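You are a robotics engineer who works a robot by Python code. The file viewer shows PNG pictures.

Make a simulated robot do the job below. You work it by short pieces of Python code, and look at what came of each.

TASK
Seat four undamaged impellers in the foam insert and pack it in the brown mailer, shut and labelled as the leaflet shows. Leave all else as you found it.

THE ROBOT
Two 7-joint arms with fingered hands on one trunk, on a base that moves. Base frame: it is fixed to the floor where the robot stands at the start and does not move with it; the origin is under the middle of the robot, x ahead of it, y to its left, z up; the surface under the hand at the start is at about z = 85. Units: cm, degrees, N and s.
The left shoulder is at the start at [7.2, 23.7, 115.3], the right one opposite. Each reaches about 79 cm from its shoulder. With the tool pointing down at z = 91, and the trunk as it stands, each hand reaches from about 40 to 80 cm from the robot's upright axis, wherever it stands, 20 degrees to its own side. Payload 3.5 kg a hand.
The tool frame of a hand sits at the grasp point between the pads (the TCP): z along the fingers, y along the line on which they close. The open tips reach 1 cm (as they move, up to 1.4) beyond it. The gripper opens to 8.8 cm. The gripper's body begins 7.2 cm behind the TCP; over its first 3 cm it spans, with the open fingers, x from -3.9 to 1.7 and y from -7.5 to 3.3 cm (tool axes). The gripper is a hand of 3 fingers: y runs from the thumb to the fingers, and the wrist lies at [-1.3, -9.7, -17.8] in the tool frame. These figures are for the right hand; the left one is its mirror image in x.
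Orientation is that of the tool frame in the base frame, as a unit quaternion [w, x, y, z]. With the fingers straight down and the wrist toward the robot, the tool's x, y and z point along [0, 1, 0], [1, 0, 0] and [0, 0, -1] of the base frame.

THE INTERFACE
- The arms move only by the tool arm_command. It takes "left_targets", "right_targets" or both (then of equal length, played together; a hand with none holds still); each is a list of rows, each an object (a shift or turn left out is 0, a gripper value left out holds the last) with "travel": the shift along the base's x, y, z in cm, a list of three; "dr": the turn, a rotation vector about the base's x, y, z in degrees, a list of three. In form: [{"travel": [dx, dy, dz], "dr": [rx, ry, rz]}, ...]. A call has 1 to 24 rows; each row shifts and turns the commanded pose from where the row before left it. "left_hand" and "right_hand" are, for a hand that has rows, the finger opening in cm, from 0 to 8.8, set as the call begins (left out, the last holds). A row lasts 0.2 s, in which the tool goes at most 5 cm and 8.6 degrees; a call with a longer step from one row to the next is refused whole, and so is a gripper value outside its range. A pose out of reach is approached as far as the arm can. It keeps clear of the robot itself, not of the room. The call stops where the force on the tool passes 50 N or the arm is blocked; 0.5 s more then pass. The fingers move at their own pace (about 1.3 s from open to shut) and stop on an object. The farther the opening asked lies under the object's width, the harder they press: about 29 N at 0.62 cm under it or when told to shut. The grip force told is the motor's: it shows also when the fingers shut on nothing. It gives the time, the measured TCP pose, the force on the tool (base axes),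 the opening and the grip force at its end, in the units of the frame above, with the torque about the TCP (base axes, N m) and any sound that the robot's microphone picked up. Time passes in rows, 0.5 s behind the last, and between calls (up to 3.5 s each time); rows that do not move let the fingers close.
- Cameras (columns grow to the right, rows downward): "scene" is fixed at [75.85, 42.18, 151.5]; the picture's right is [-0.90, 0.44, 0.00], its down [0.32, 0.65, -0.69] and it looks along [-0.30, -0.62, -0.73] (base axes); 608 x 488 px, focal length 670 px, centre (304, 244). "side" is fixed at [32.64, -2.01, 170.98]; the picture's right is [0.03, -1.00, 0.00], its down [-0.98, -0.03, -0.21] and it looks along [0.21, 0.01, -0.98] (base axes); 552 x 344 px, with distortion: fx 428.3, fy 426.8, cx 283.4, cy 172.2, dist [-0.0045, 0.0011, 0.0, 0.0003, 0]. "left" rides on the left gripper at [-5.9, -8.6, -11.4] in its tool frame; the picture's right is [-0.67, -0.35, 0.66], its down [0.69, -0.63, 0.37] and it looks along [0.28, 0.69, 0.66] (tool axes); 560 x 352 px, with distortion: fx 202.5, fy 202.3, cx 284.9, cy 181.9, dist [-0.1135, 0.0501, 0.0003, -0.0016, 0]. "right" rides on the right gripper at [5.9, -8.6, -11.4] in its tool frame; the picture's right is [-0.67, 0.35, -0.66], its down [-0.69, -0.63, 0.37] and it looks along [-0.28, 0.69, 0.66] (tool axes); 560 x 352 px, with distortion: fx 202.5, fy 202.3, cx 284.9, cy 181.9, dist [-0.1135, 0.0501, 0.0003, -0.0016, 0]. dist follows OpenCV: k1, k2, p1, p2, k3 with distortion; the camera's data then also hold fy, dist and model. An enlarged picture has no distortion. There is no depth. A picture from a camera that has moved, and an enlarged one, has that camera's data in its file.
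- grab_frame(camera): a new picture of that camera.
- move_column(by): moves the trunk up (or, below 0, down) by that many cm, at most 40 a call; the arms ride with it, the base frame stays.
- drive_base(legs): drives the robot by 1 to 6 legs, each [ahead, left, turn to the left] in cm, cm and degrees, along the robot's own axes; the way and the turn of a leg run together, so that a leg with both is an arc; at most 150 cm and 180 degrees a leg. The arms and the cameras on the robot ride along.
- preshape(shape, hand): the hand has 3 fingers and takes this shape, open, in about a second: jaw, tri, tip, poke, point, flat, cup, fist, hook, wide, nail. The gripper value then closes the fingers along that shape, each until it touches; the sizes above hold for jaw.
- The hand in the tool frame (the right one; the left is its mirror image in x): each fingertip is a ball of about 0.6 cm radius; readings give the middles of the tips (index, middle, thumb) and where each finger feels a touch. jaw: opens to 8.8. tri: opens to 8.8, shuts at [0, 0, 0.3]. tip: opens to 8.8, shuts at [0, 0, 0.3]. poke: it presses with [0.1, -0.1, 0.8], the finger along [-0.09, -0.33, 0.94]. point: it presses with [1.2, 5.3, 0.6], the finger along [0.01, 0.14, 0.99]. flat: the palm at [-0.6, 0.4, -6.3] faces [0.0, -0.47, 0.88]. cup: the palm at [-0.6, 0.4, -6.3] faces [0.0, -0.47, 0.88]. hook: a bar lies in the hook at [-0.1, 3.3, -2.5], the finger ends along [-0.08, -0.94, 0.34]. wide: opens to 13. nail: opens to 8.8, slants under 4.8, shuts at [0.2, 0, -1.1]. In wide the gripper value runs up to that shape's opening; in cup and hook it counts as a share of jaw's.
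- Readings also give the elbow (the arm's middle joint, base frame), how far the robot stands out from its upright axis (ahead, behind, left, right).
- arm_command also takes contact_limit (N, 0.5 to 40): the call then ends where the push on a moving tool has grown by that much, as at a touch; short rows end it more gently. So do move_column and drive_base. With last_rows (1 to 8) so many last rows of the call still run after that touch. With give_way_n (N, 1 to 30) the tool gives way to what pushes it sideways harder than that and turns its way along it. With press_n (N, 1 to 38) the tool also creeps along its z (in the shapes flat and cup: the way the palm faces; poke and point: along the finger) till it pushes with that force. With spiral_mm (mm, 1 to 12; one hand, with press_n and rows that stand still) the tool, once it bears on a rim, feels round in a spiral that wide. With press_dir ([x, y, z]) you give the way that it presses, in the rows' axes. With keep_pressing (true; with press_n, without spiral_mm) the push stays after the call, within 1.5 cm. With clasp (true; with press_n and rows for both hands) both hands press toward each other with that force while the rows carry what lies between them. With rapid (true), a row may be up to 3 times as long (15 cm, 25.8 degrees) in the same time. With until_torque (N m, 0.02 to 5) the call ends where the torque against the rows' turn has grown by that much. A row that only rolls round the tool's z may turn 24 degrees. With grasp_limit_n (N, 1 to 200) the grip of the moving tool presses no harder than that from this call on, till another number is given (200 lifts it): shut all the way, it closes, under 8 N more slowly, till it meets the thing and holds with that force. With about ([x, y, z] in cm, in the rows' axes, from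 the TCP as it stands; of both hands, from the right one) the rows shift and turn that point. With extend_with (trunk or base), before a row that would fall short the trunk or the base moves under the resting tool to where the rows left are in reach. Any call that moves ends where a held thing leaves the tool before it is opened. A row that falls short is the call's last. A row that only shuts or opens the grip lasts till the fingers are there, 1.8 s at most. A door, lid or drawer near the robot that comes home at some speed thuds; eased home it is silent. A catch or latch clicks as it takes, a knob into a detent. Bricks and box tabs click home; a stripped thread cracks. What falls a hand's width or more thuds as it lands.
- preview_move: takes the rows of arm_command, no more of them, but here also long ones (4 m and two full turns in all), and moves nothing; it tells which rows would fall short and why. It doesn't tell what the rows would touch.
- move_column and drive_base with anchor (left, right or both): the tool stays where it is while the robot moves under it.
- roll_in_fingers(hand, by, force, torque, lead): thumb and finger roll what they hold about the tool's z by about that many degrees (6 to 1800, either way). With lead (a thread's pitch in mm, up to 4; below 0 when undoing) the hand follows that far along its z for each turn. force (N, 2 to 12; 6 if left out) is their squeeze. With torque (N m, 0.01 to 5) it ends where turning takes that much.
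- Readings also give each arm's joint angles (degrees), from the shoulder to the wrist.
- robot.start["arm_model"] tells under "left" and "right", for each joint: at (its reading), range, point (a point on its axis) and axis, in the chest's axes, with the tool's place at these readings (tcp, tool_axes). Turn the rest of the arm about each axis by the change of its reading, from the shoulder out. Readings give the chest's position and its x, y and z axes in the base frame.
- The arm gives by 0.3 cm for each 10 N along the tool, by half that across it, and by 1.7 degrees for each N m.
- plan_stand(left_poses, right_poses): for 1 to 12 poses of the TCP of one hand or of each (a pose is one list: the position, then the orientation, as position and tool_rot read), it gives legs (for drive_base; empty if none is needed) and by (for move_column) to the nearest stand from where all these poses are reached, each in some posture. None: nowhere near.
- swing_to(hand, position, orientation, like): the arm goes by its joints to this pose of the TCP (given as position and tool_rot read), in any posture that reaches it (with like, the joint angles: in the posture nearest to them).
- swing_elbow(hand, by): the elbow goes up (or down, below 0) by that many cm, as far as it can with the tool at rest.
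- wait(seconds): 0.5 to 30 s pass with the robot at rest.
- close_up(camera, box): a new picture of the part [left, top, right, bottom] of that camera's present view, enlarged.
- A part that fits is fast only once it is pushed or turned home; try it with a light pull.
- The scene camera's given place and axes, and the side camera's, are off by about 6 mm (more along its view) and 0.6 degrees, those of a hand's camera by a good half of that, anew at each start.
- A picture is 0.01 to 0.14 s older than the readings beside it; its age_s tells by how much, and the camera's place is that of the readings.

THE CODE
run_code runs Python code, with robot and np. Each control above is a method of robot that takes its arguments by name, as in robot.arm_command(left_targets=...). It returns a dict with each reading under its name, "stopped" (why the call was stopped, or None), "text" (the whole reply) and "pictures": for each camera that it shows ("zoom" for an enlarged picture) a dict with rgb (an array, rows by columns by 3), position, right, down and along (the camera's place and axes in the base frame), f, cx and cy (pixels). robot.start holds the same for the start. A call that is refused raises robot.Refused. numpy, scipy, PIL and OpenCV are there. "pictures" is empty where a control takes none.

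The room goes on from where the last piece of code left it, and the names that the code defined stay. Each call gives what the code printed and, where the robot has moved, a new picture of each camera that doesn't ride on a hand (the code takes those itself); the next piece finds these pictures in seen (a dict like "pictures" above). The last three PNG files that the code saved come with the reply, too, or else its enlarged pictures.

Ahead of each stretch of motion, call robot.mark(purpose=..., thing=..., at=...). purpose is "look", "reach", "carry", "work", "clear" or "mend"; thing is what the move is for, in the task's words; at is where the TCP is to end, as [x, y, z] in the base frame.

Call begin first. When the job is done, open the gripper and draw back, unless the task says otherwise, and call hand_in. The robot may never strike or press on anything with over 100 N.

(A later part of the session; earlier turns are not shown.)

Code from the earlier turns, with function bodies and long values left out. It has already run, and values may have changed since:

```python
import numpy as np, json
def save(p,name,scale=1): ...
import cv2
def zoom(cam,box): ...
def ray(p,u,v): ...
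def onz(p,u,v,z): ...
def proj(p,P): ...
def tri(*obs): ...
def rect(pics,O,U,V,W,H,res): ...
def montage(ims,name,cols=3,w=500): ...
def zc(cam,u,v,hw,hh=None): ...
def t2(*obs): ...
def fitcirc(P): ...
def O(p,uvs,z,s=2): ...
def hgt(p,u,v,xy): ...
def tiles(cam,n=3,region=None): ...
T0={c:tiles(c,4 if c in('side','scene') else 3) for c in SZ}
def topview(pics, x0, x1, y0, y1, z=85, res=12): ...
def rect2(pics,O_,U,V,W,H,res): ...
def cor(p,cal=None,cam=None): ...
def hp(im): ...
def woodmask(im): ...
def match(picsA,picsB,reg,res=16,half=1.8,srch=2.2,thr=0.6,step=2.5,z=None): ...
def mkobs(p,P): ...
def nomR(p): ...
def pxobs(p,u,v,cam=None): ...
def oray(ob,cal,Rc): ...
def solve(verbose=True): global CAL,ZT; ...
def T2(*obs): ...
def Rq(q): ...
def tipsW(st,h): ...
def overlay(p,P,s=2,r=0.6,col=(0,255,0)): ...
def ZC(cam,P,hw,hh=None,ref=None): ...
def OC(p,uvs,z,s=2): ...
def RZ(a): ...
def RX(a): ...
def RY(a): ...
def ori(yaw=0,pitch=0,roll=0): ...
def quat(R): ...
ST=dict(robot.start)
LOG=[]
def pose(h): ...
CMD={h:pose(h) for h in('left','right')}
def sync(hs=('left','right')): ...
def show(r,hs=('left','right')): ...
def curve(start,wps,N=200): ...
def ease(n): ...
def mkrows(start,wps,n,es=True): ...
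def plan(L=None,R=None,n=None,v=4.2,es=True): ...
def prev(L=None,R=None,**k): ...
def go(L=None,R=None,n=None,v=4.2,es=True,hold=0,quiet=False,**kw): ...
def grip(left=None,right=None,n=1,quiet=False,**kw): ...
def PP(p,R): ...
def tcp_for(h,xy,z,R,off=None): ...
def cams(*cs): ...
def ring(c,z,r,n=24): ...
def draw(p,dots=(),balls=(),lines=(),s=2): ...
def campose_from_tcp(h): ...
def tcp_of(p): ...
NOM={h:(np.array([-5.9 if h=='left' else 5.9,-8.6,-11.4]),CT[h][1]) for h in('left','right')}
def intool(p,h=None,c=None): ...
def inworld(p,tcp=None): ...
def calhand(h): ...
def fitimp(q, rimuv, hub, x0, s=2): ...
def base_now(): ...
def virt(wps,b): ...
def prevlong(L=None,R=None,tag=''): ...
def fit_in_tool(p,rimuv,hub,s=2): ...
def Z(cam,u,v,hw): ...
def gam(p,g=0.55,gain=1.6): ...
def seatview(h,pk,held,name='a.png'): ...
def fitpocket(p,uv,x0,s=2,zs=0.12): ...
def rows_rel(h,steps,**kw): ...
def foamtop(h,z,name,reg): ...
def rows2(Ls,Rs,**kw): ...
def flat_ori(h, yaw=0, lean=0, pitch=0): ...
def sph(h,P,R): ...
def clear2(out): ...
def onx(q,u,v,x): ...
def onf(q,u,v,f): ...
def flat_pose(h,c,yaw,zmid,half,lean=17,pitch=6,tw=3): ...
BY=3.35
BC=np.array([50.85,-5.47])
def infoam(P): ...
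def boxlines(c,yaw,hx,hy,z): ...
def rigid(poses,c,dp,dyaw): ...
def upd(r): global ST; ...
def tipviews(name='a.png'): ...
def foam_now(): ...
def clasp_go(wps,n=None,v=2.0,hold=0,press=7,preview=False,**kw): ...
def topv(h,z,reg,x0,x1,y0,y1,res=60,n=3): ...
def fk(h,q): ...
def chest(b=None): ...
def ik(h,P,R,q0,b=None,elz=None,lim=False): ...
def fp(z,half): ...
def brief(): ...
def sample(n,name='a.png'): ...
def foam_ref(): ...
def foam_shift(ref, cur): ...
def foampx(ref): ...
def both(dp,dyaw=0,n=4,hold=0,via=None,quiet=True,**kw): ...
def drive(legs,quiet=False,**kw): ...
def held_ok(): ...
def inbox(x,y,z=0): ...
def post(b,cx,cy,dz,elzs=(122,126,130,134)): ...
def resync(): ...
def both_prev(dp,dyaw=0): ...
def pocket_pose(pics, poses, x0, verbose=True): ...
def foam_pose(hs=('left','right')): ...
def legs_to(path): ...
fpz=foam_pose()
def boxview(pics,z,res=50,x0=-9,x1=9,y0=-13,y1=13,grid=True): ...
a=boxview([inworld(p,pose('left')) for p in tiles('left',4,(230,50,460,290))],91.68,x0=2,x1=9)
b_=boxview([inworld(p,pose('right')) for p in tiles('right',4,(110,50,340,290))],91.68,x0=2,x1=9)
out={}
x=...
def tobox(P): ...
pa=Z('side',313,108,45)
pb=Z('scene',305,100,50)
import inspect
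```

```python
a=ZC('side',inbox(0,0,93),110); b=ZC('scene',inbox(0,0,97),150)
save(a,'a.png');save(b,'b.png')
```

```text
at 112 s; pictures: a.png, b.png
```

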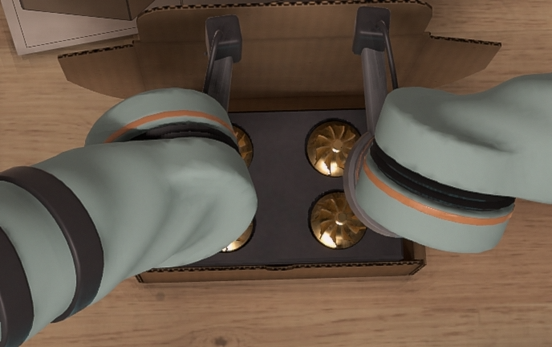

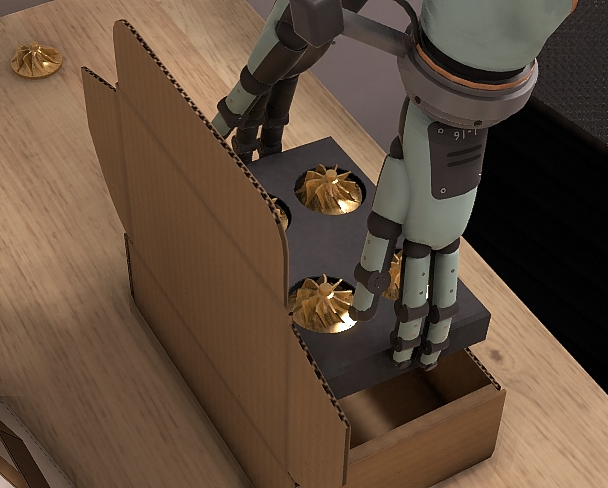

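```python
for h in('left','right'):
    T=tipsW(ST,h);print(h,[np.round(tobox(t),2) for t in T])
    P,R=pose(h);print(' cam',tobox(P+R.apply([5.9 if h=='right' else -5.9,-8.6,-11.4])))
fp=foam_pose()
print(tobox(foam_now()[0]))
resync()
both_prev(RZ(BY).apply([1.7,0,0])+[0,0,-8.6])
```

```text
left [array([-0.77,  8.73, 96.08]), array([-2.59,  8.78, 94.85]), array([  1.08,   7.81, 100.08])]
 cam [  1.9    3.58 114.95]
right [array([-0.65, -9.02, 96.03]), array([-2.53, -9.02, 94.91]), array([  1.24,  -7.97, 100.07])]
 cam [  2.17  -4.01 114.98]
left [49.3  -5.61 96.67  2.94 -4.    0.93] 180 0.021
right [49.47 -5.71 96.76  3.28 -4.42  0.57] 183 0.02
[-1.64 -0.13 94.16]
resync left [0.   0.09 0.06]
resync right [ 0.1   0.06 -0.03]
[ 1.7  0.1 -8.6] every row is in reach
at 112 s; pictures: scene, side, 545_zoom.png, 546_zoom.png
```

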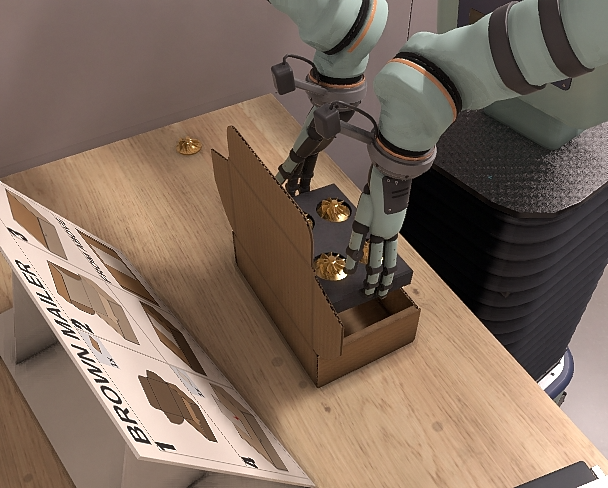

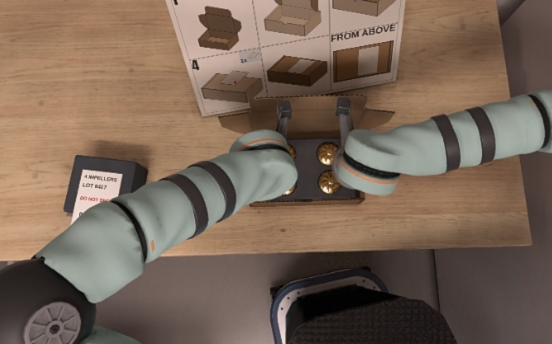

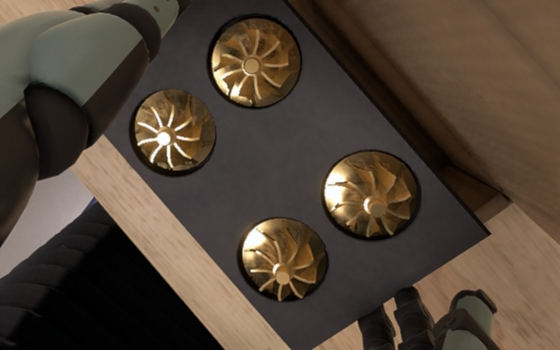

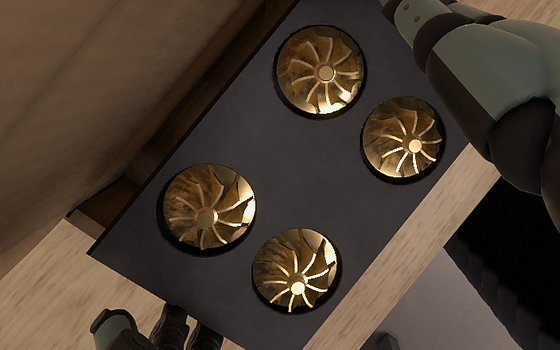

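```python
c=foam_now()[0]
robot.mark(purpose='carry',thing='loaded foam insert into the brown mailer',at=[float(x) for x in CMD['left'][0]+RZ(BY).apply([1.6,0,-8.6])])
r=both(RZ(BY).apply([1.6,0.08,-3.2]),0.15,n=6,via=(RZ(BY).apply([1.5,0.08,-1.0]),0.15),contact_limit=5)
print(r['stopped']);brief()
if r['stopped']: resync()
fp=foam_pose()
for h in('left','right'):
    print(h,tobox(np.r_[fp[h][0][:3]]),[np.round(tobox(t),2) for t in tipsW(ST,h)])
a=ZC('side',inbox(0,0,93),110); b=ZC('scene',inbox(0,0,97),150)
save(a,'a.png');save(b,'b.png');montage([Z('left',310,220,170),Z('right',255,220,170)],'c.png',2,560)
```

```text
None
   left F [-1.2, 19.6, -1.8] n [-5.7  -5.59 -5.78] touch [6.0, 5.7, None] 8.04 0.1 [50.65, -3.89, 96.86]
   right F [0.3, -18.8, -1.4] n [-5.69 -5.62 -5.59] touch [6.0, 6.5, None] 0.01 0.0 [51.16, -6.84, 96.92]
left [51.01 -5.29 93.41  3.4  -5.51  0.46] 180 0.023
right [51.15 -5.37 93.46  3.49 -6.2   0.5 ] 181 0.023
left [ 0.17  0.17 93.41] [array([ 0.96,  8.94, 92.8 ]), array([-0.87,  8.98, 91.57]), array([ 2.8 ,  8.04, 96.81])]
right [ 0.31  0.08 93.46] [array([ 1.11, -8.77, 92.8 ]), array([-0.76, -8.77, 91.67]), array([ 3.  , -7.72, 96.84])]
at 114 s; pictures: scene, side, a.png, b.png, c.png
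```

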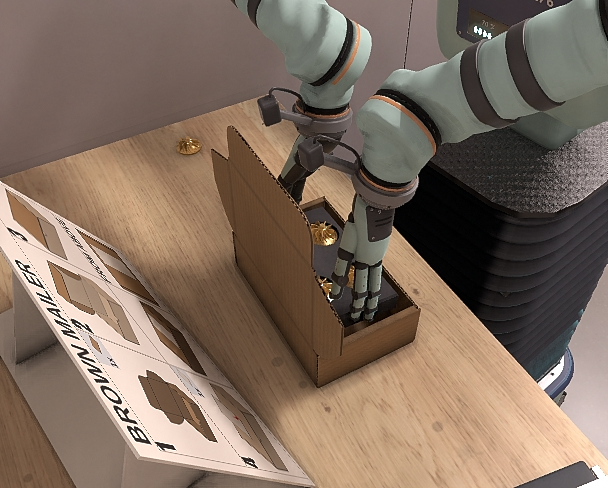

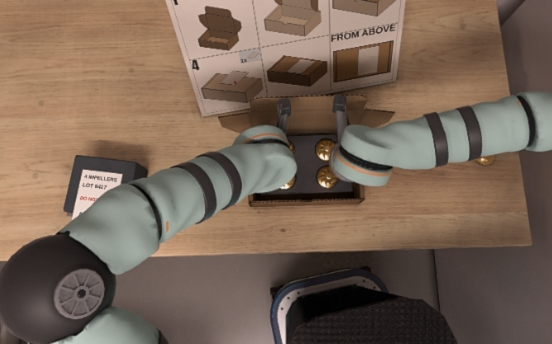

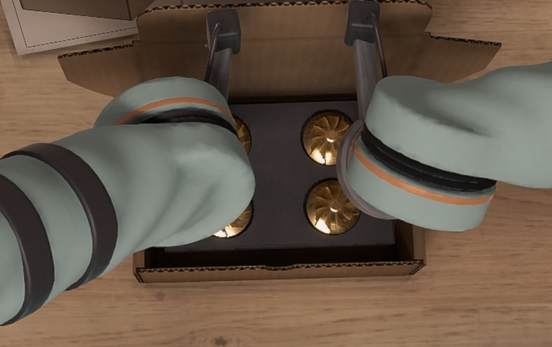

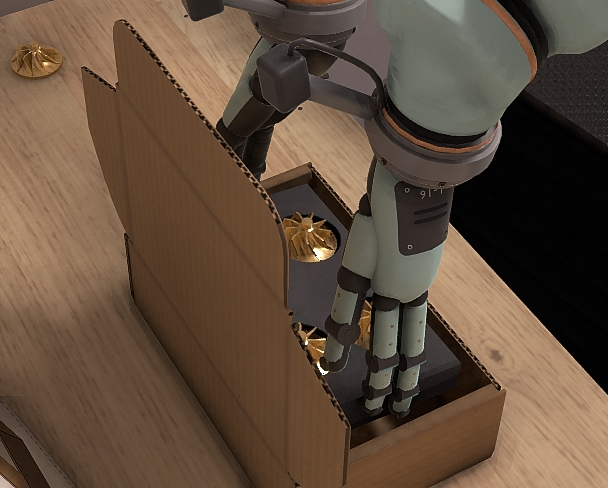

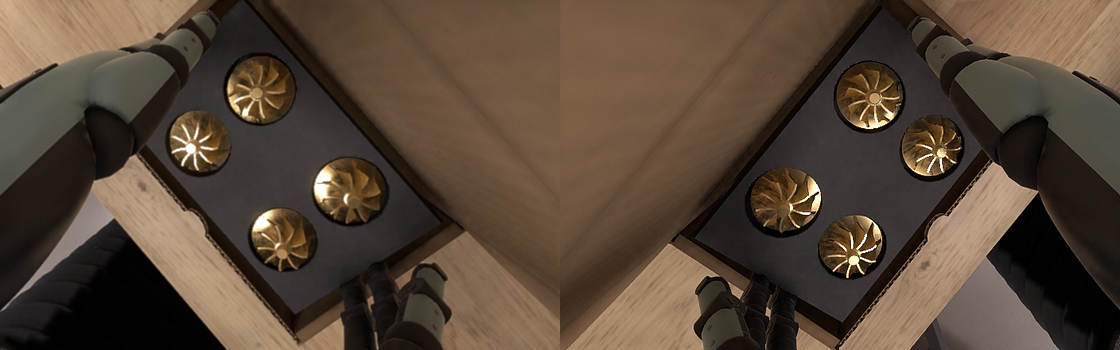

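```python
r=both(RZ(BY).apply([-0.1,-0.05,-5.35]),0,n=10,contact_limit=4)
print(r['stopped']);brief()
if r['stopped']: resync()
fp=foam_pose()
for h in('left','right'):
    print(h,tobox(np.r_[fp[h][0][:3]]),[np.round(tobox(t),2) for t in tipsW(ST,h)])
a=ZC('side',inbox(0,0,93),110); b=ZC('scene',inbox(0,0,97),150)
save(a,'a.png');save(b,'b.png');montage([Z('left',310,220,170),Z('right',255,220,170)],'c.png',2,560)
```

```text
stopped in row 10 (left hand): the force on the tool changed by as much as was asked; the commanded pose now lies on the row's line, as far along as the tool got
   left F [-0.2, 12.8, 3.1] n [-4.61 -5.18 -5.78] touch [6.1, 6.1, None] 8.04 0.2 [50.55, -3.49, 92.01]
   right F [1.8, -13.3, -1.3] n [-5.08 -5.36 -5.59] touch [6.0, 5.7, None] 8.06 0.0 [50.91, -7.46, 91.78]
resync left [ 0.06 -0.48 -0.28]
resync right [0.05 0.54 0.08]
left [50.93 -5.33 88.2   3.21 -0.57 -0.86] 171 0.024
right [50.95 -5.38 88.17  3.72 -0.49 -0.91] 174 0.026
left [ 0.09  0.14 88.2 ] [array([ 0.81,  8.34, 88.  ]), array([-0.99,  9.07, 87.01]), array([ 2.77,  8.42, 92.14])]
right [ 0.1   0.08 88.17] [array([ 0.75, -8.81, 87.8 ]), array([-0.96, -9.25, 86.55]), array([ 2.69, -8.33, 91.81])]
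at 117 s; pictures: scene, side, a.png, b.png, c.png
```

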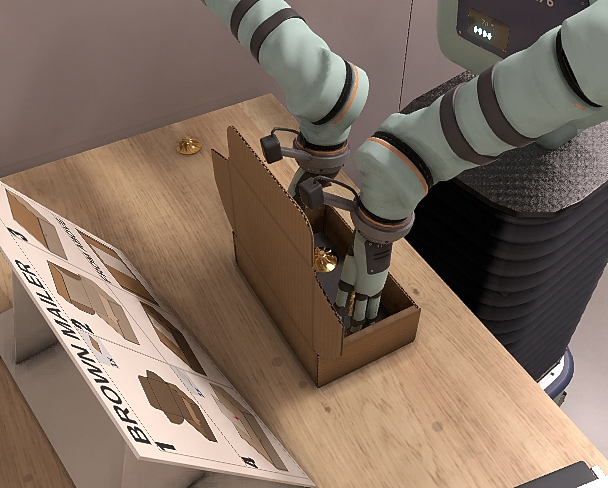

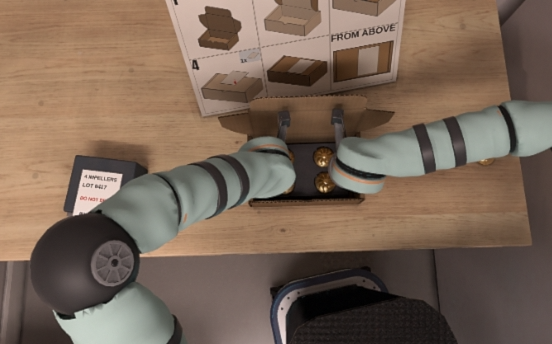

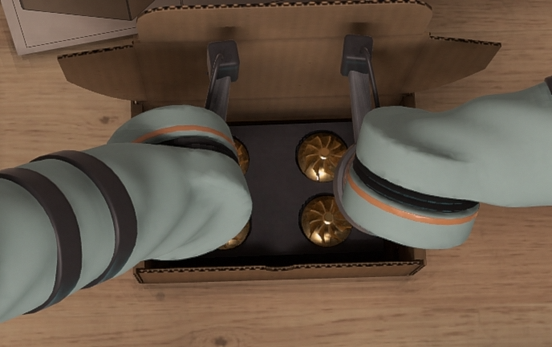

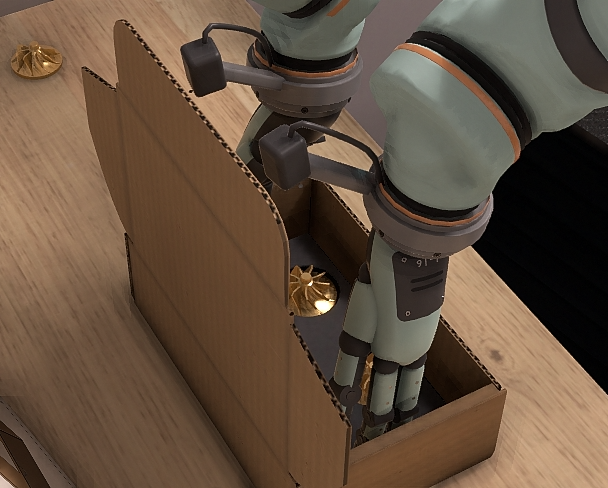

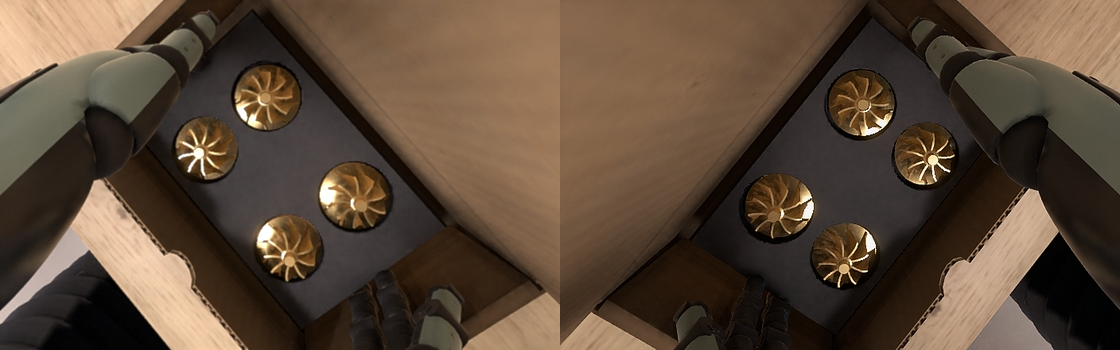

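```python
show(ST)
for h in CMD:
    P,R=CMD[h];print(h,'cmd tips as bent',[np.round(tobox(t),2) for t in P+R.apply(ST[h+'_fingertips'])])
    T0=np.array(LOG[-2][h+'_fingertips']);print('   flat tips at cmd',[np.round(tobox(t),2) for t in P+R.apply(T0)])
    P,R=pose(h);print('   flat tips at actual',[np.round(tobox(t),2) for t in P+R.apply(T0)])
montage([Z('left',335,290,70),Z('right',230,290,70)],'c.png',2,560)
```

```text
t 117.5 stopped: stopped in row 10 (left hand): the force on the tool changed by as much as was asked; the commanded pose now lies on the row's line, as far along as the tool got
  left [50.55 -3.49 92.01] err [-0.06  0.48  0.28] [0. 0. 0.] F [-0.2, 12.8, 3.1] T [0.72, -0.03, -0.08] open 8.04 grip 0.2
  right [50.91 -7.46 91.78] err [-0.05 -0.54 -0.08] [0. 0. 0.] F [1.8, -13.3, -1.3] T [-0.43, 0.01, -0.04] open 8.06 grip 0.0
    left_fingertips: [[-0.84, 7.42, -1.26], [1.03, 8.54, -1.31], [-3.36, 4.76, -4.01]]
    left_touch: [[-0.88, 7.52, -1.03], [0.99, 7.69, -1.54], -]
    left_joint angles: [127.5, 43.3, -129.7, 111.2, 118.5, -38.6, 166.9]
    left_elbow: [31.67, 16.07, 131.65]
    right_fingertips: [[0.94, 7.7, -1.65], [-0.87, 8.85, -1.35], [3.36, 4.65, -3.86]]
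    right_touch: [[0.86, 7.52, -1.42], [-1.03, 7.41, -1.82], -]
    right_joint angles: [99.7, 38.2, -89.0, 107.3, -121.4, 82.5, -5.7]
    right_elbow: [49.35, -40.37, 119.2]
    left joints allow a turn about the tool's z of: [10.0, -40.0]
    right joints allow a turn about the tool's z of: [180.0, -60.0]
    robot x, y, heading: [6.5, -20.56, 13.7]
    chest position: [8.3, -19.87, 114.56]
    stops so far: 2
    stopped in row 10 (left hand): the force on the tool changed by as much as was asked; the commanded pose now lies on the row's line, as far along as the tool got
left cmd tips as bent [array([ 0.84,  7.86, 87.72]), array([-0.96,  8.59, 86.73]), array([ 2.8 ,  7.94, 91.86])]
   flat tips at cmd [array([ 0.96,  8.98, 87.88]), array([-0.87,  9.06, 86.65]), array([ 2.8 ,  7.94, 91.86])]
   flat tips at actual [array([ 0.93,  9.46, 88.17]), array([-0.9 ,  9.54, 86.94]), array([ 2.77,  8.42, 92.14])]
right cmd tips as bent [array([ 0.82, -8.27, 87.88]), array([-0.89, -8.72, 86.63]), array([ 2.77, -7.8 , 91.89])]
   flat tips at cmd [array([ 0.87, -8.92, 87.88]), array([-1.01, -8.94, 86.76]), array([ 2.77, -7.8 , 91.89])]
   flat tips at actual [array([ 0.79, -9.46, 87.8 ]), array([-1.09, -9.47, 86.68]), array([ 2.69, -8.33, 91.81])]
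at 117 s; pictures: c.png
```

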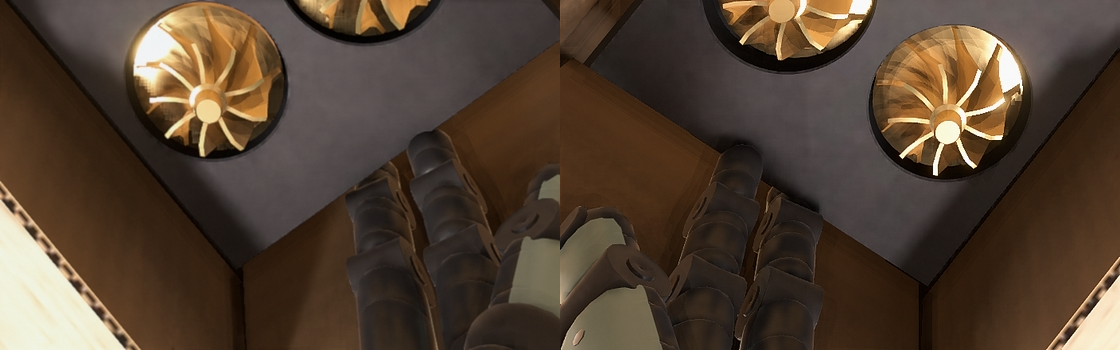

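```python
robot.mark(purpose='clear',thing='foam insert in the mailer',at=[float(x) for x in CMD['left'][0]+[-2,1,12]])
ey=RZ(BY).apply([0,1,0])
r=rows2([ey*0.17]*2+[[0,0,0]]*3,[-ey*0.19]*2+[[0,0,0]]*3,left_hand=8.8,right_hand=8.8)
brief()
for h in('left','right'):
    print(h,[np.round(tobox(t),2) for t in tipsW(ST,h)])
fp=foam_pose()
montage([Z('left',335,290,70),Z('right',230,290,70)],'c.png',2,560)
```

```text
t 119.0 stopped: None
  left [50.42 -3.58 91.96] err [-0.17  0.05  0.23] [-0.62  0.    0.06] F [0.5, 0.9, 4.7] T [0.48, 0.0, 0.01] open 8.04 grip 0.0
  right [50.95 -7.43 91.82] err [-0.03 -0.13 -0.04] [ 1.13 -0.03  0.08] F [-0.4, -0.1, 0.1] T [0.03, -0.02, -0.04] open 8.06 grip 0.1
    left_mean force: [-0.15, 1.99, 4.36]
    left_fingertips: [[-1.03, 7.79, -1.84], [0.83, 8.75, -1.6], [-3.36, 4.76, -4.01]]
    left_touch: [[-0.95, 8.17, -1.52], [0.93, 8.59, -1.3], -]
    left_joint angles: [127.2, 43.6, -129.4, 111.2, 118.4, -38.2, 166.6]
    left_elbow: [31.44, 16.23, 131.45]
    right_mean force: [0.47, -3.54, -1.45]
    right_fingertips: [[0.87, 7.49, -1.46], [-0.87, 8.85, -1.35], [3.4, 4.83, -3.97]]
    right_touch: [[0.8, 7.3, -1.2], [-0.45, 8.94, -2.07], -]
    right_joint angles: [99.1, 38.8, -88.7, 107.7, -121.7, 81.5, -5.6]
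    right_elbow: [49.65, -40.58, 118.76]
    left joints allow a turn about the tool's z of: [10.0, -40.0]
    right joints allow a turn about the tool's z of: [180.0, -60.0]
    robot x, y, heading: [6.5, -20.55, 13.7]
    chest position: [8.18, -19.96, 114.66]
    stops so far: 2
   left F [-0.15, 1.99, 4.36] n [-5.29 -5.53 -5.78] touch [6.5, 7.0, None] 8.04 0.0 [50.42, -3.58, 91.96]
   right F [0.47, -3.54, -1.45] n [-4.82 -5.36 -5.78] touch [5.9, 6.9, None] 8.06 0.1 [50.95, -7.43, 91.82]
left [array([ 0.79,  8.89, 88.07]), array([-0.97,  9.3 , 86.98]), array([ 2.63,  8.34, 92.02])]
right [array([ 0.76, -8.41, 87.72]), array([-0.9 , -9.12, 86.45]), array([ 2.77, -8.51, 91.68])]
left [50.78 -4.91 88.04  3.52 -0.62 -0.31] 174 0.02
right [50.91 -5.67 88.19  3.9  -0.44 -0.7 ] 177 0.03
at 120 s; pictures: scene, side, c.png
```

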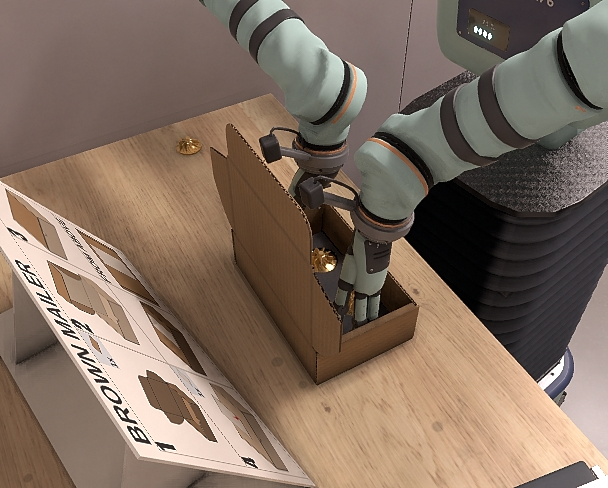

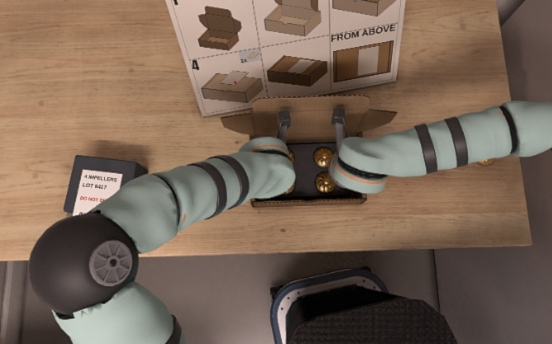

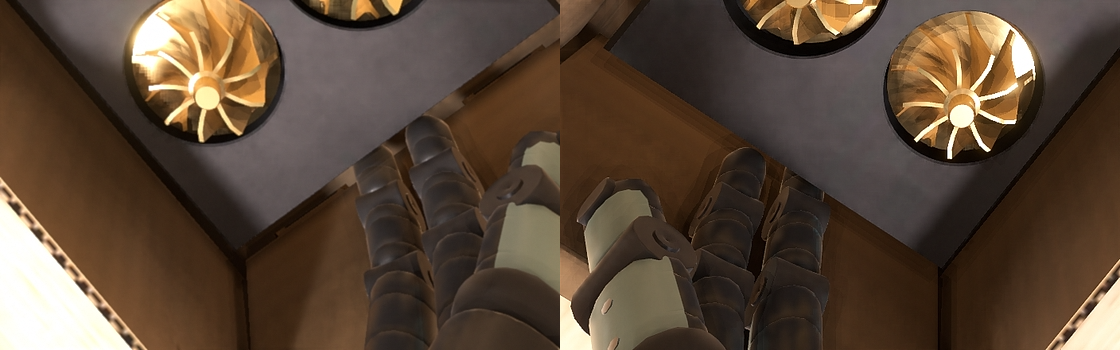

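```python
pl=Z('left',320,250,110);pr=Z('right',245,250,110)
def boxlines(z,hx,hy,c=(0,0)): return [inbox(c[0]+sx*hx,c[1]+sy*hy,z) for sx,sy in((1,1),(1,-1),(-1,-1),(-1,1),(1,1))]
ims=[]
for h,p in(('left',pl),('right',pr)):
    q=inworld(p,pose(h));q['rgb']=gam(p['rgb']) if not isinstance(gam(p['rgb']),dict) else gam(p['rgb'])['rgb']
    im=cv2.resize(np.array(q['rgb']).astype(np.uint8),None,fx=2,fy=2,interpolation=cv2.INTER_CUBIC)
    for l,col in((boxlines(91.7,6.5,10.1),(0,255,255)),(boxlines(85.4,6.5,10.1),(255,255,0)),(boxlines(87.9,5.52,8.55,(0.1,0.1)),(0,255,0))):
        uv=proj(q,l)*2
        for a,b in zip(uv[:-1],uv[1:]): cv2.line(im,tuple(int(x) for x in a),tuple(int(x) for x in b),col,1,cv2.LINE_AA)
    ims.append(im)
save(ims[0],'a.png');save(ims[1],'b.png')
```

```text
at 120 s; pictures: a.png, b.png
```

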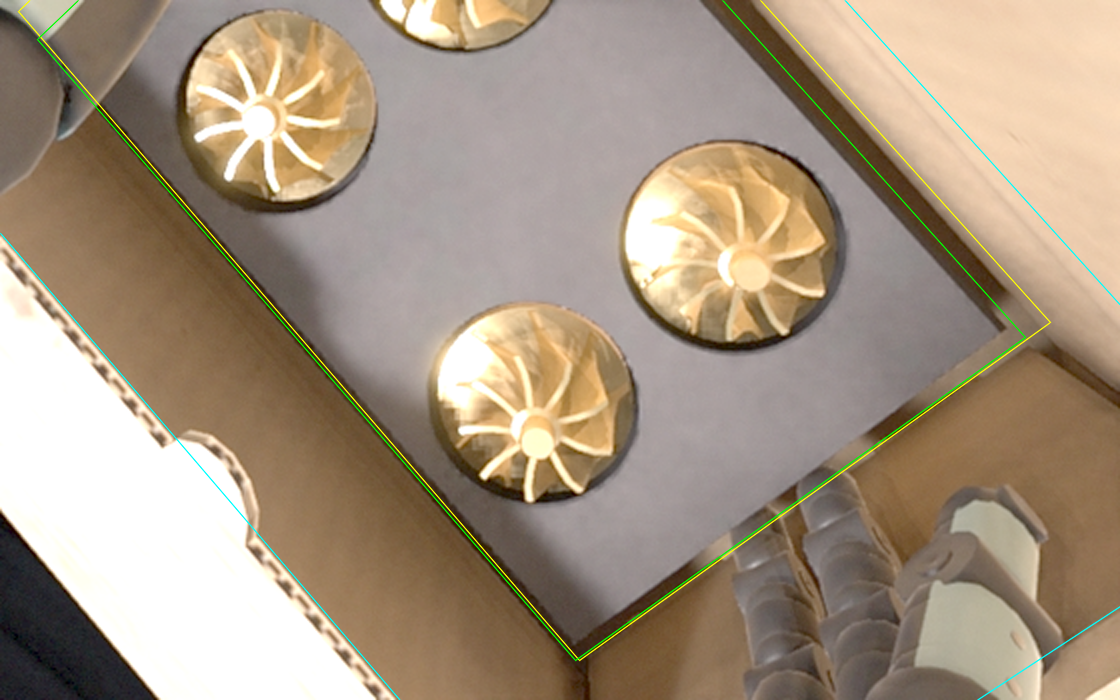

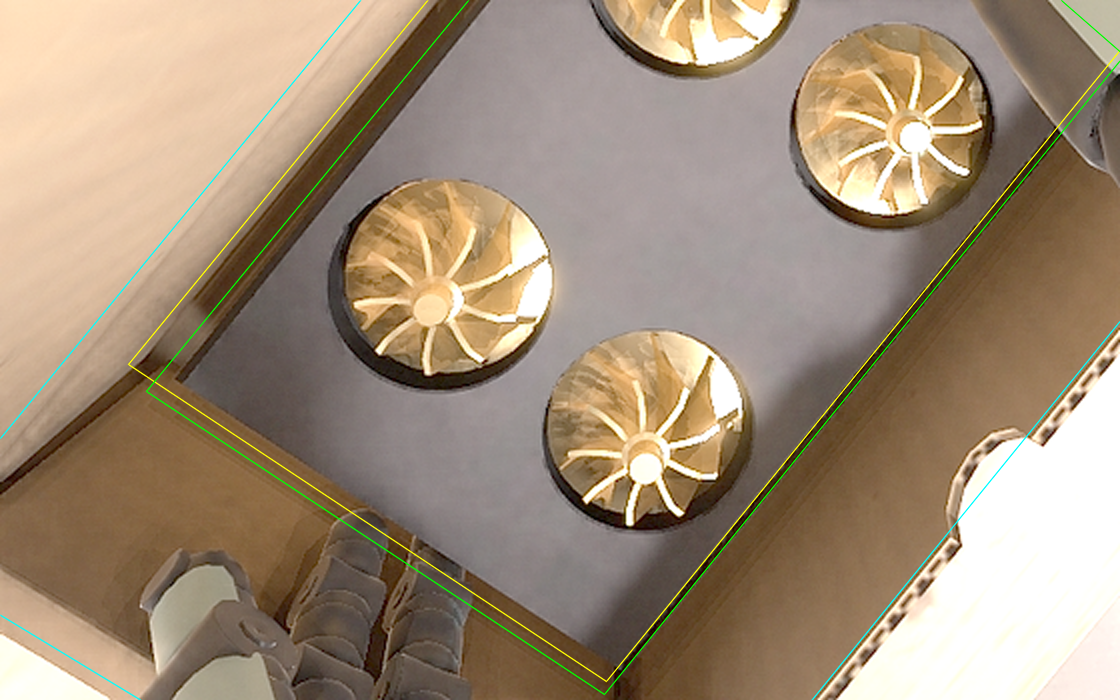

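```python
ims=[]
for h,c in(('left',(320,220)),('right',(245,220))):
    p=Z(h,*c,190);q=inworld(p,pose(h))
    ims.append(boxview([q],88.0,res=40))
save(ims[0],'a.png');save(ims[1],'b.png')
print(pose('left')[0],pose('right')[0])
```

```text
[50.42 -3.58 91.96] [50.95 -7.43 91.82]
at 120 s; pictures: a.png, b.png
```

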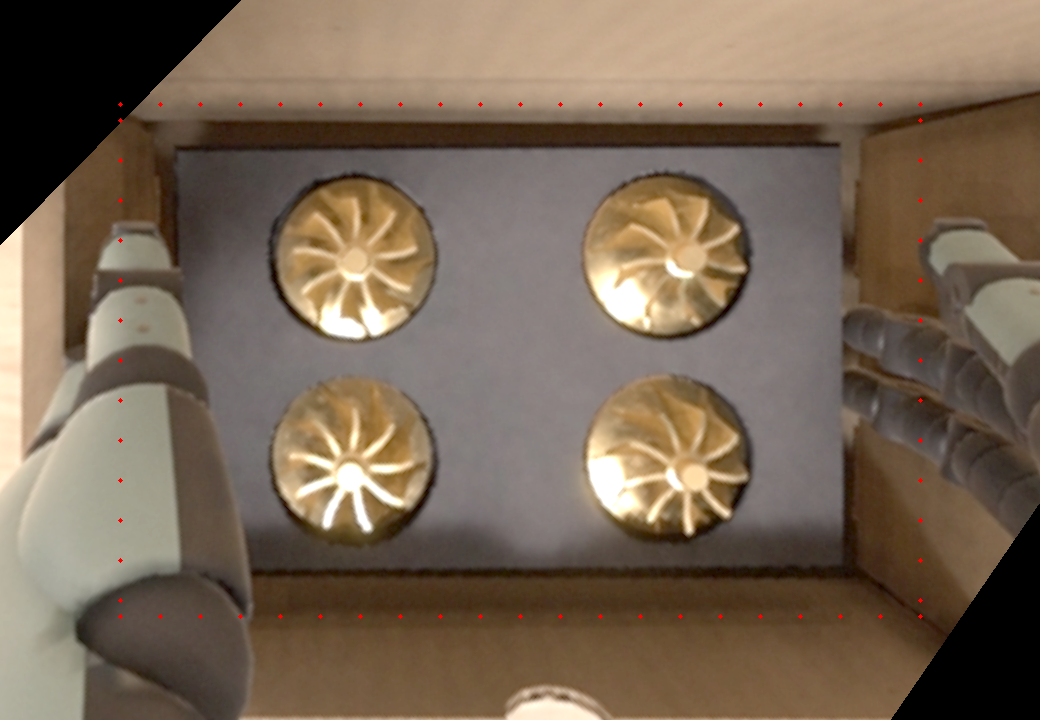

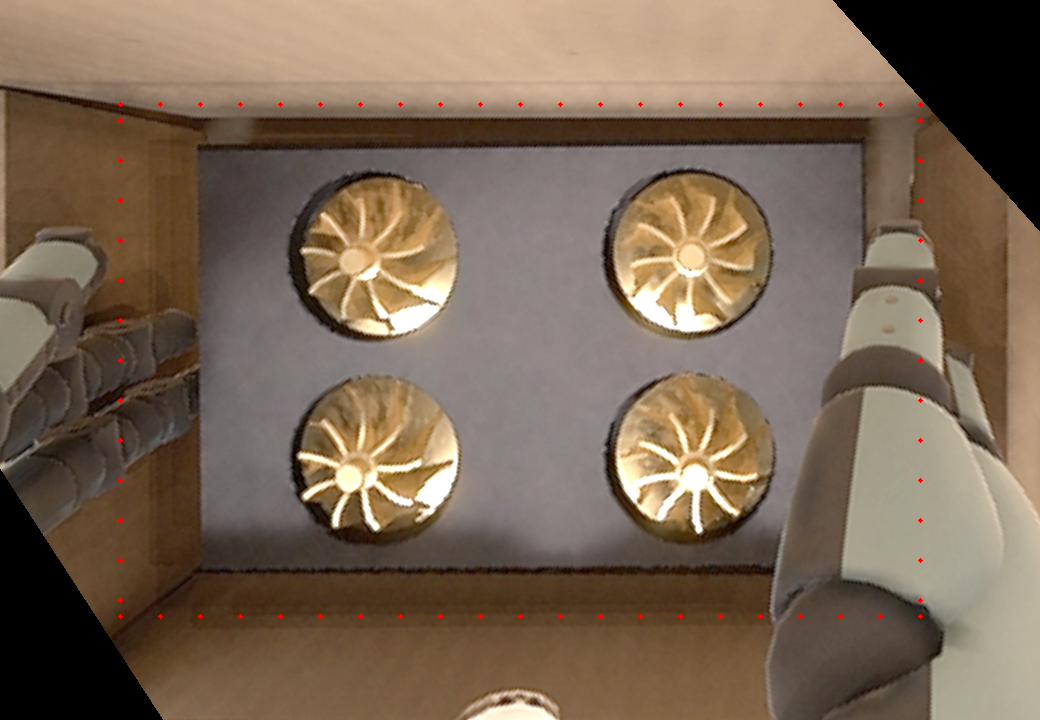

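```python
ex=RZ(BY).apply([1,0,0]);ez=np.array([0,0,1.])
Ls=[ez*0.3,ez*0.5,ez*0.9,ez*1.4,ez*1.9,ez*2.2-ex*0.3,ez*1.8-ex*0.8,ez*0.9-ex*0.9]
robot.mark(purpose='clear',thing='foam insert in the mailer',at=[float(x) for x in CMD['left'][0]+np.sum(Ls,0)])
r=rows2(Ls,Ls)
brief()
ims=[]
for h,c in(('left',(300,200)),('right',(265,200))):
    p=Z(h,*c,170);q=inworld(p,pose(h))
    ims.append(boxview([q],87.8,res=35))
save(ims[0],'a.png');save(ims[1],'b.png')
save(ZC('scene',inbox(0,0,97),150),'c.png')
```

```text
t 121.9 stopped: None
  left [ 48.49  -3.56 101.69] err [-0.1   0.18  0.06] [-1.5  -0.01  0.11] F [-0.2, 0.0, 0.2] T [0.01, 0.01, -0.01] open 8.04 grip 0.1
  right [ 49.02  -7.6  101.92] err [ 0.04 -0.18  0.16] [ 1.13 -0.03  0.08] F [0.0, -1.1, 0.4] T [0.0, -0.01, 0.02] open 0.01 grip 0.1
    left_fingertips: [[-0.99, 8.03, -2.12], [0.92, 8.88, -1.62], [-3.36, 4.76, -4.01]]
    left_joint angles: [137.8, 53.6, -124.6, 116.3, 133.2, -51.2, 163.5]
    left_elbow: [26.31, 18.52, 136.16]
    right_fingertips: [[1.0, 8.18, -2.07], [-0.9, 8.89, -1.58], [3.4, 4.83, -3.97]]
    right_joint angles: [109.3, 43.1, -82.2, 111.4, -112.3, 90.1, -9.0]
    right_elbow: [48.49, -41.23, 125.09]
    left joints allow a turn about the tool's z of: [360.0, -30.0]
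    right joints allow a turn about the tool's z of: [170.0, -70.0]
    robot x, y, heading: [6.5, -20.56, 13.7]
    chest position: [8.17, -19.93, 114.66]
    stops so far: 2
   left F [-0.2, 0.0, 0.2] n [-5.65 -5.61 -5.78] touch [] 8.04 0.1 [48.49, -3.56, 101.69]
   right F [0.0, -1.1, 0.4] n [-5.68 -5.58 -5.78] touch [] 0.01 0.1 [49.02, -7.6, 101.92]
at 122 s; pictures: scene, side, a.png, b.png, c.png
```

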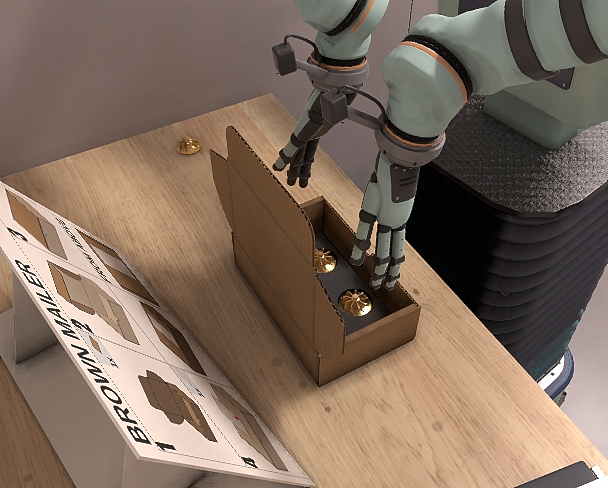

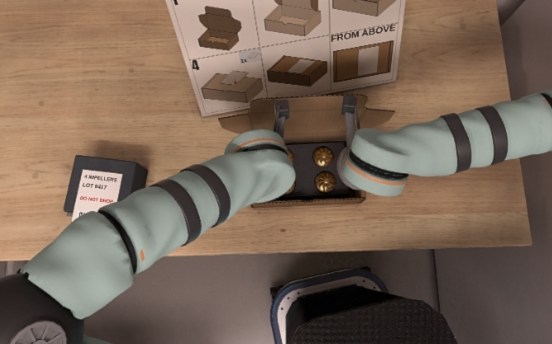

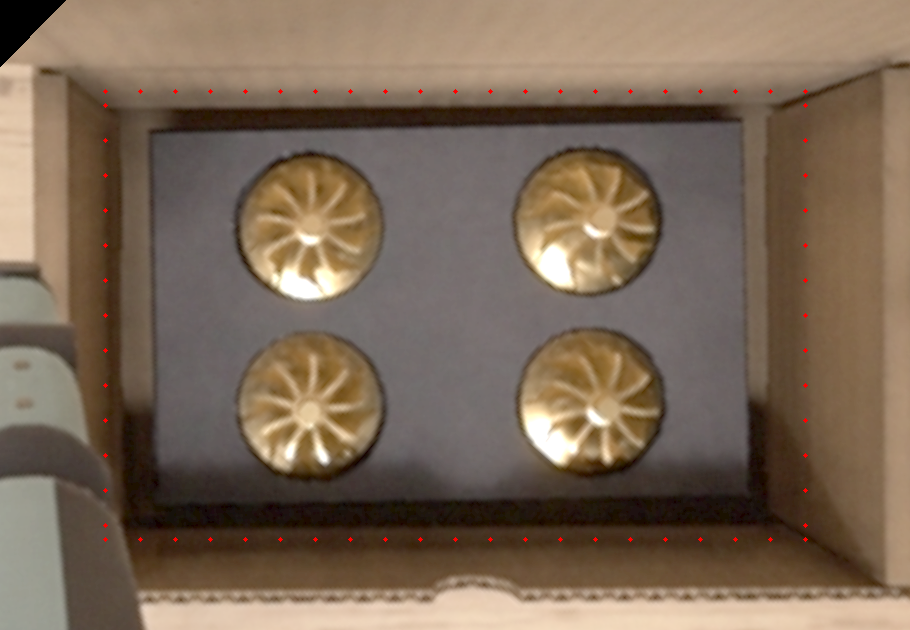

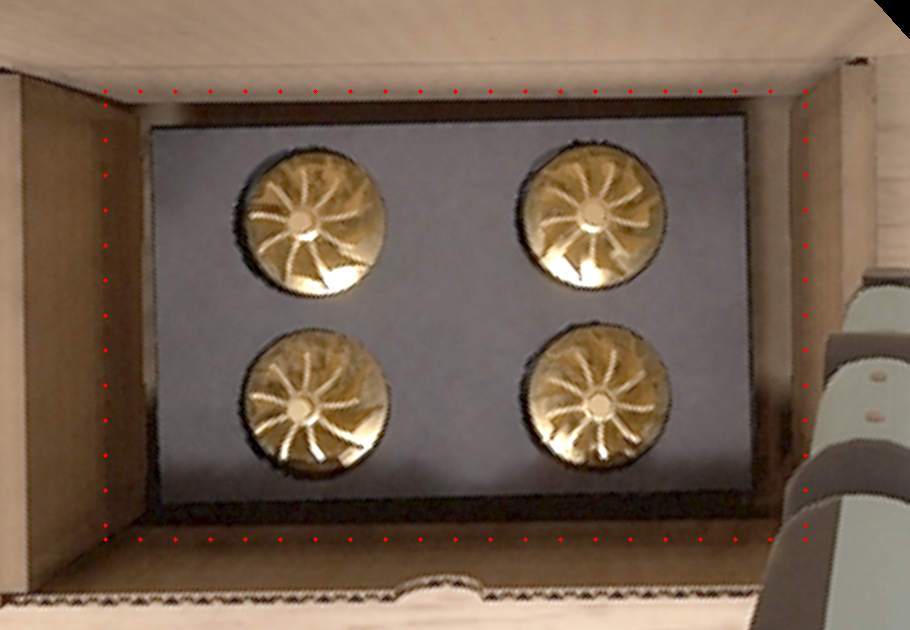

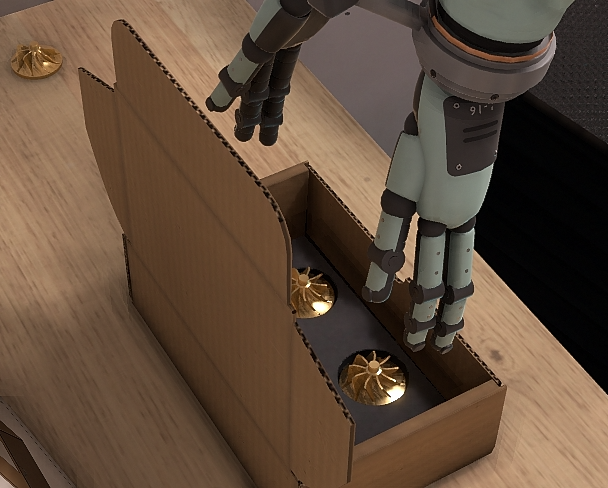

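```python
p=Z('side',290,55,125);save(p,'a.png',2)
montage([gam(robot.grab_frame(camera='left')['pictures']['left'],.7,1.2),gam(robot.grab_frame(camera='right')['pictures']['right'],.7,1.2)],'b.png',1,1000)
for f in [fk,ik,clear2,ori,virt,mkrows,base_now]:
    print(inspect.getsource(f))
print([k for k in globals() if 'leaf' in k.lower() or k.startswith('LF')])
```

```text
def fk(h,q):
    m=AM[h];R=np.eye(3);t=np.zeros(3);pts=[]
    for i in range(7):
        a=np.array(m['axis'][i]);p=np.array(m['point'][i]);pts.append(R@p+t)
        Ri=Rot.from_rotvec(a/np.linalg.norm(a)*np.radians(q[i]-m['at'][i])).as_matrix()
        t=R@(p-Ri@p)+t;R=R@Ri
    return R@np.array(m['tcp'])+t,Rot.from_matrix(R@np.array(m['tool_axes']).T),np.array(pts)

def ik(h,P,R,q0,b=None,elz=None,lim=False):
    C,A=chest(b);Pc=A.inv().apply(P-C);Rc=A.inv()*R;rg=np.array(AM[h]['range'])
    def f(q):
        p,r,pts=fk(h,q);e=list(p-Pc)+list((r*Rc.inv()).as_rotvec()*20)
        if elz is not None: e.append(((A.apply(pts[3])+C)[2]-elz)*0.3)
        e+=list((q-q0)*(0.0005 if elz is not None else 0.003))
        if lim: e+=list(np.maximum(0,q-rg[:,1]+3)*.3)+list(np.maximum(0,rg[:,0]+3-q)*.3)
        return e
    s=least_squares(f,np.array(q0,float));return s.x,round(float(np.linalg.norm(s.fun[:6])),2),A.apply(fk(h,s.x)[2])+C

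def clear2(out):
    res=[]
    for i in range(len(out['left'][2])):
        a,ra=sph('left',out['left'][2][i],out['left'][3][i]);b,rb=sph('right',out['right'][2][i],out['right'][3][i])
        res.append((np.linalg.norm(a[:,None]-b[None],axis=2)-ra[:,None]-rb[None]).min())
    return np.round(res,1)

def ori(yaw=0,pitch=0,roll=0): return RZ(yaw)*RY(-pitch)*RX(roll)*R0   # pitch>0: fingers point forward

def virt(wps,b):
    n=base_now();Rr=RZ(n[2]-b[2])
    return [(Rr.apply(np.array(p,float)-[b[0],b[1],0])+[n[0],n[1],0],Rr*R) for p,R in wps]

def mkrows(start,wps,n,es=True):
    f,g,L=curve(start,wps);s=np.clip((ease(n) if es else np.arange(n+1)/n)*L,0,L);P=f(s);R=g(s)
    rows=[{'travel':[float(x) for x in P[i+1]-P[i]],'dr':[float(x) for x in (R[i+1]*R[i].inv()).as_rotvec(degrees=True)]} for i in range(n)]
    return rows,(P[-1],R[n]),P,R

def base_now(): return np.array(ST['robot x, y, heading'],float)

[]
at 122 s; pictures: a.png, b.png
```

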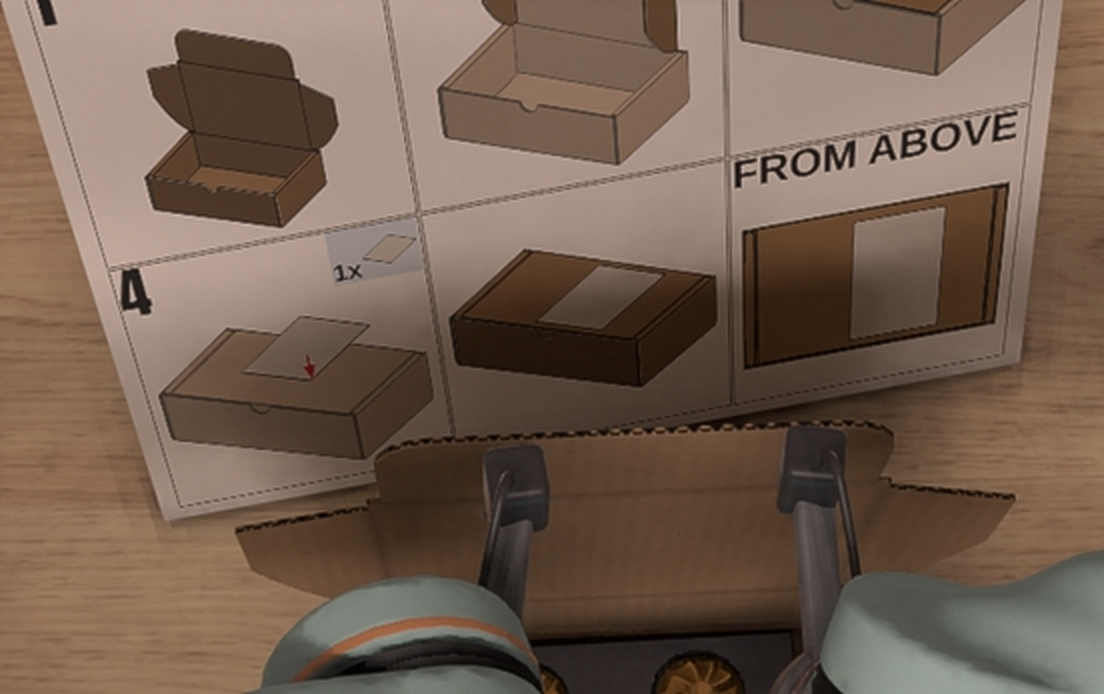

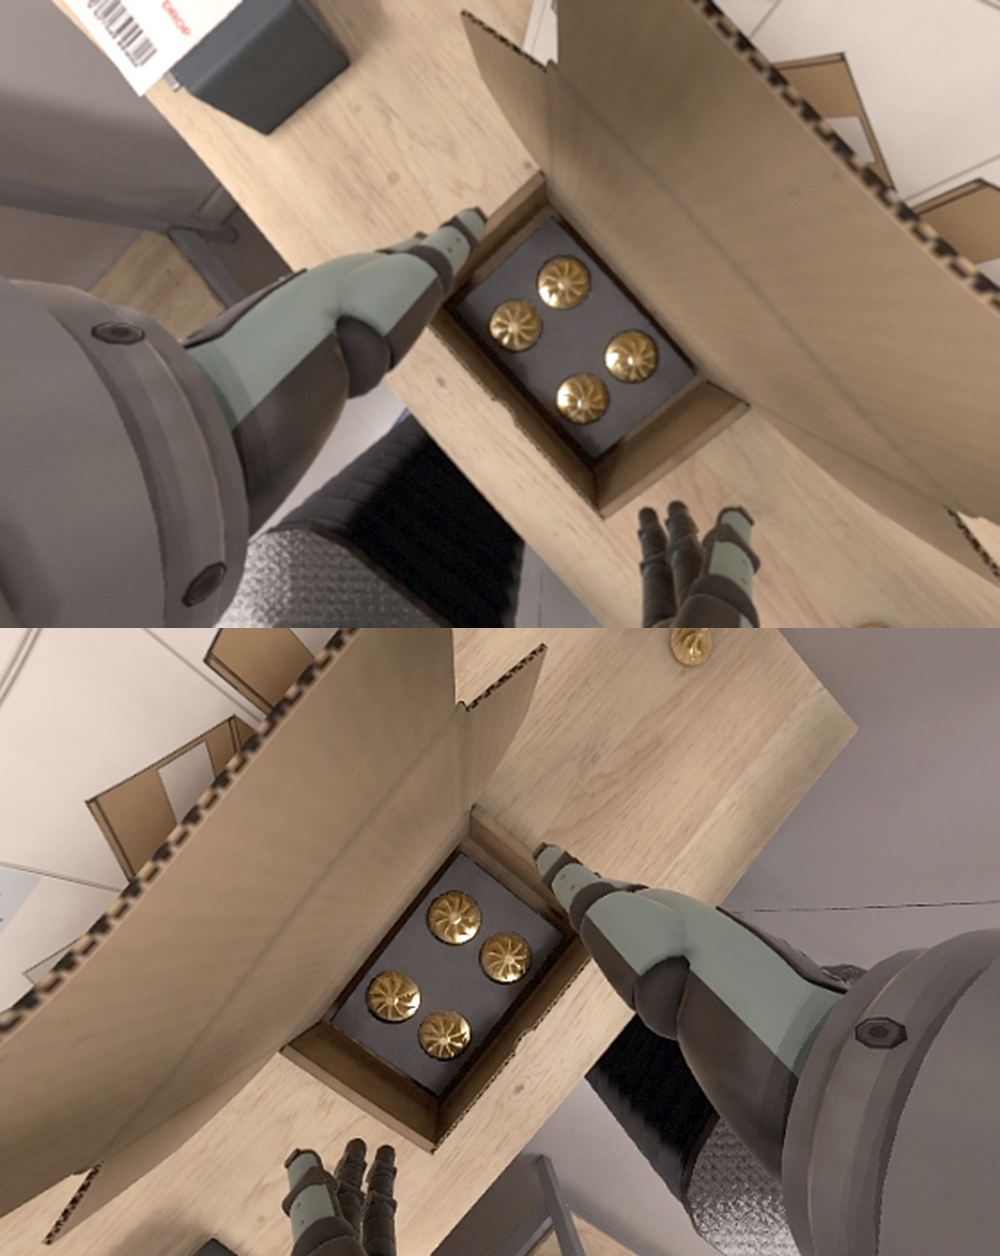

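```python
ps=ZC('side',inbox(2,0,97),105);pc=ZC('scene',inbox(3,0,98),150)
def lidview(q,x,res=30):
    im=rect2([q],inbox(x,17,112),RZ(BY).apply([0,-1,0]),np.array([0,0,-1.]),34,28,res)
    im=gam(im,.7,1.3).astype(np.uint8).copy()
    for y in range(-16,17,2):
        for z in range(86,112,2): cv2.circle(im,(int((17-y)*res),int((112-z)*res)),2 if (y%10 or z%10) else 4,(255,0,0),-1)
    return im
save(lidview(cor(pc),6.75),'a.png')
save(ps,'b.png',2);save(pc,'c.png',2)
```

```text
at 122 s; pictures: a.png, b.png, c.png
```

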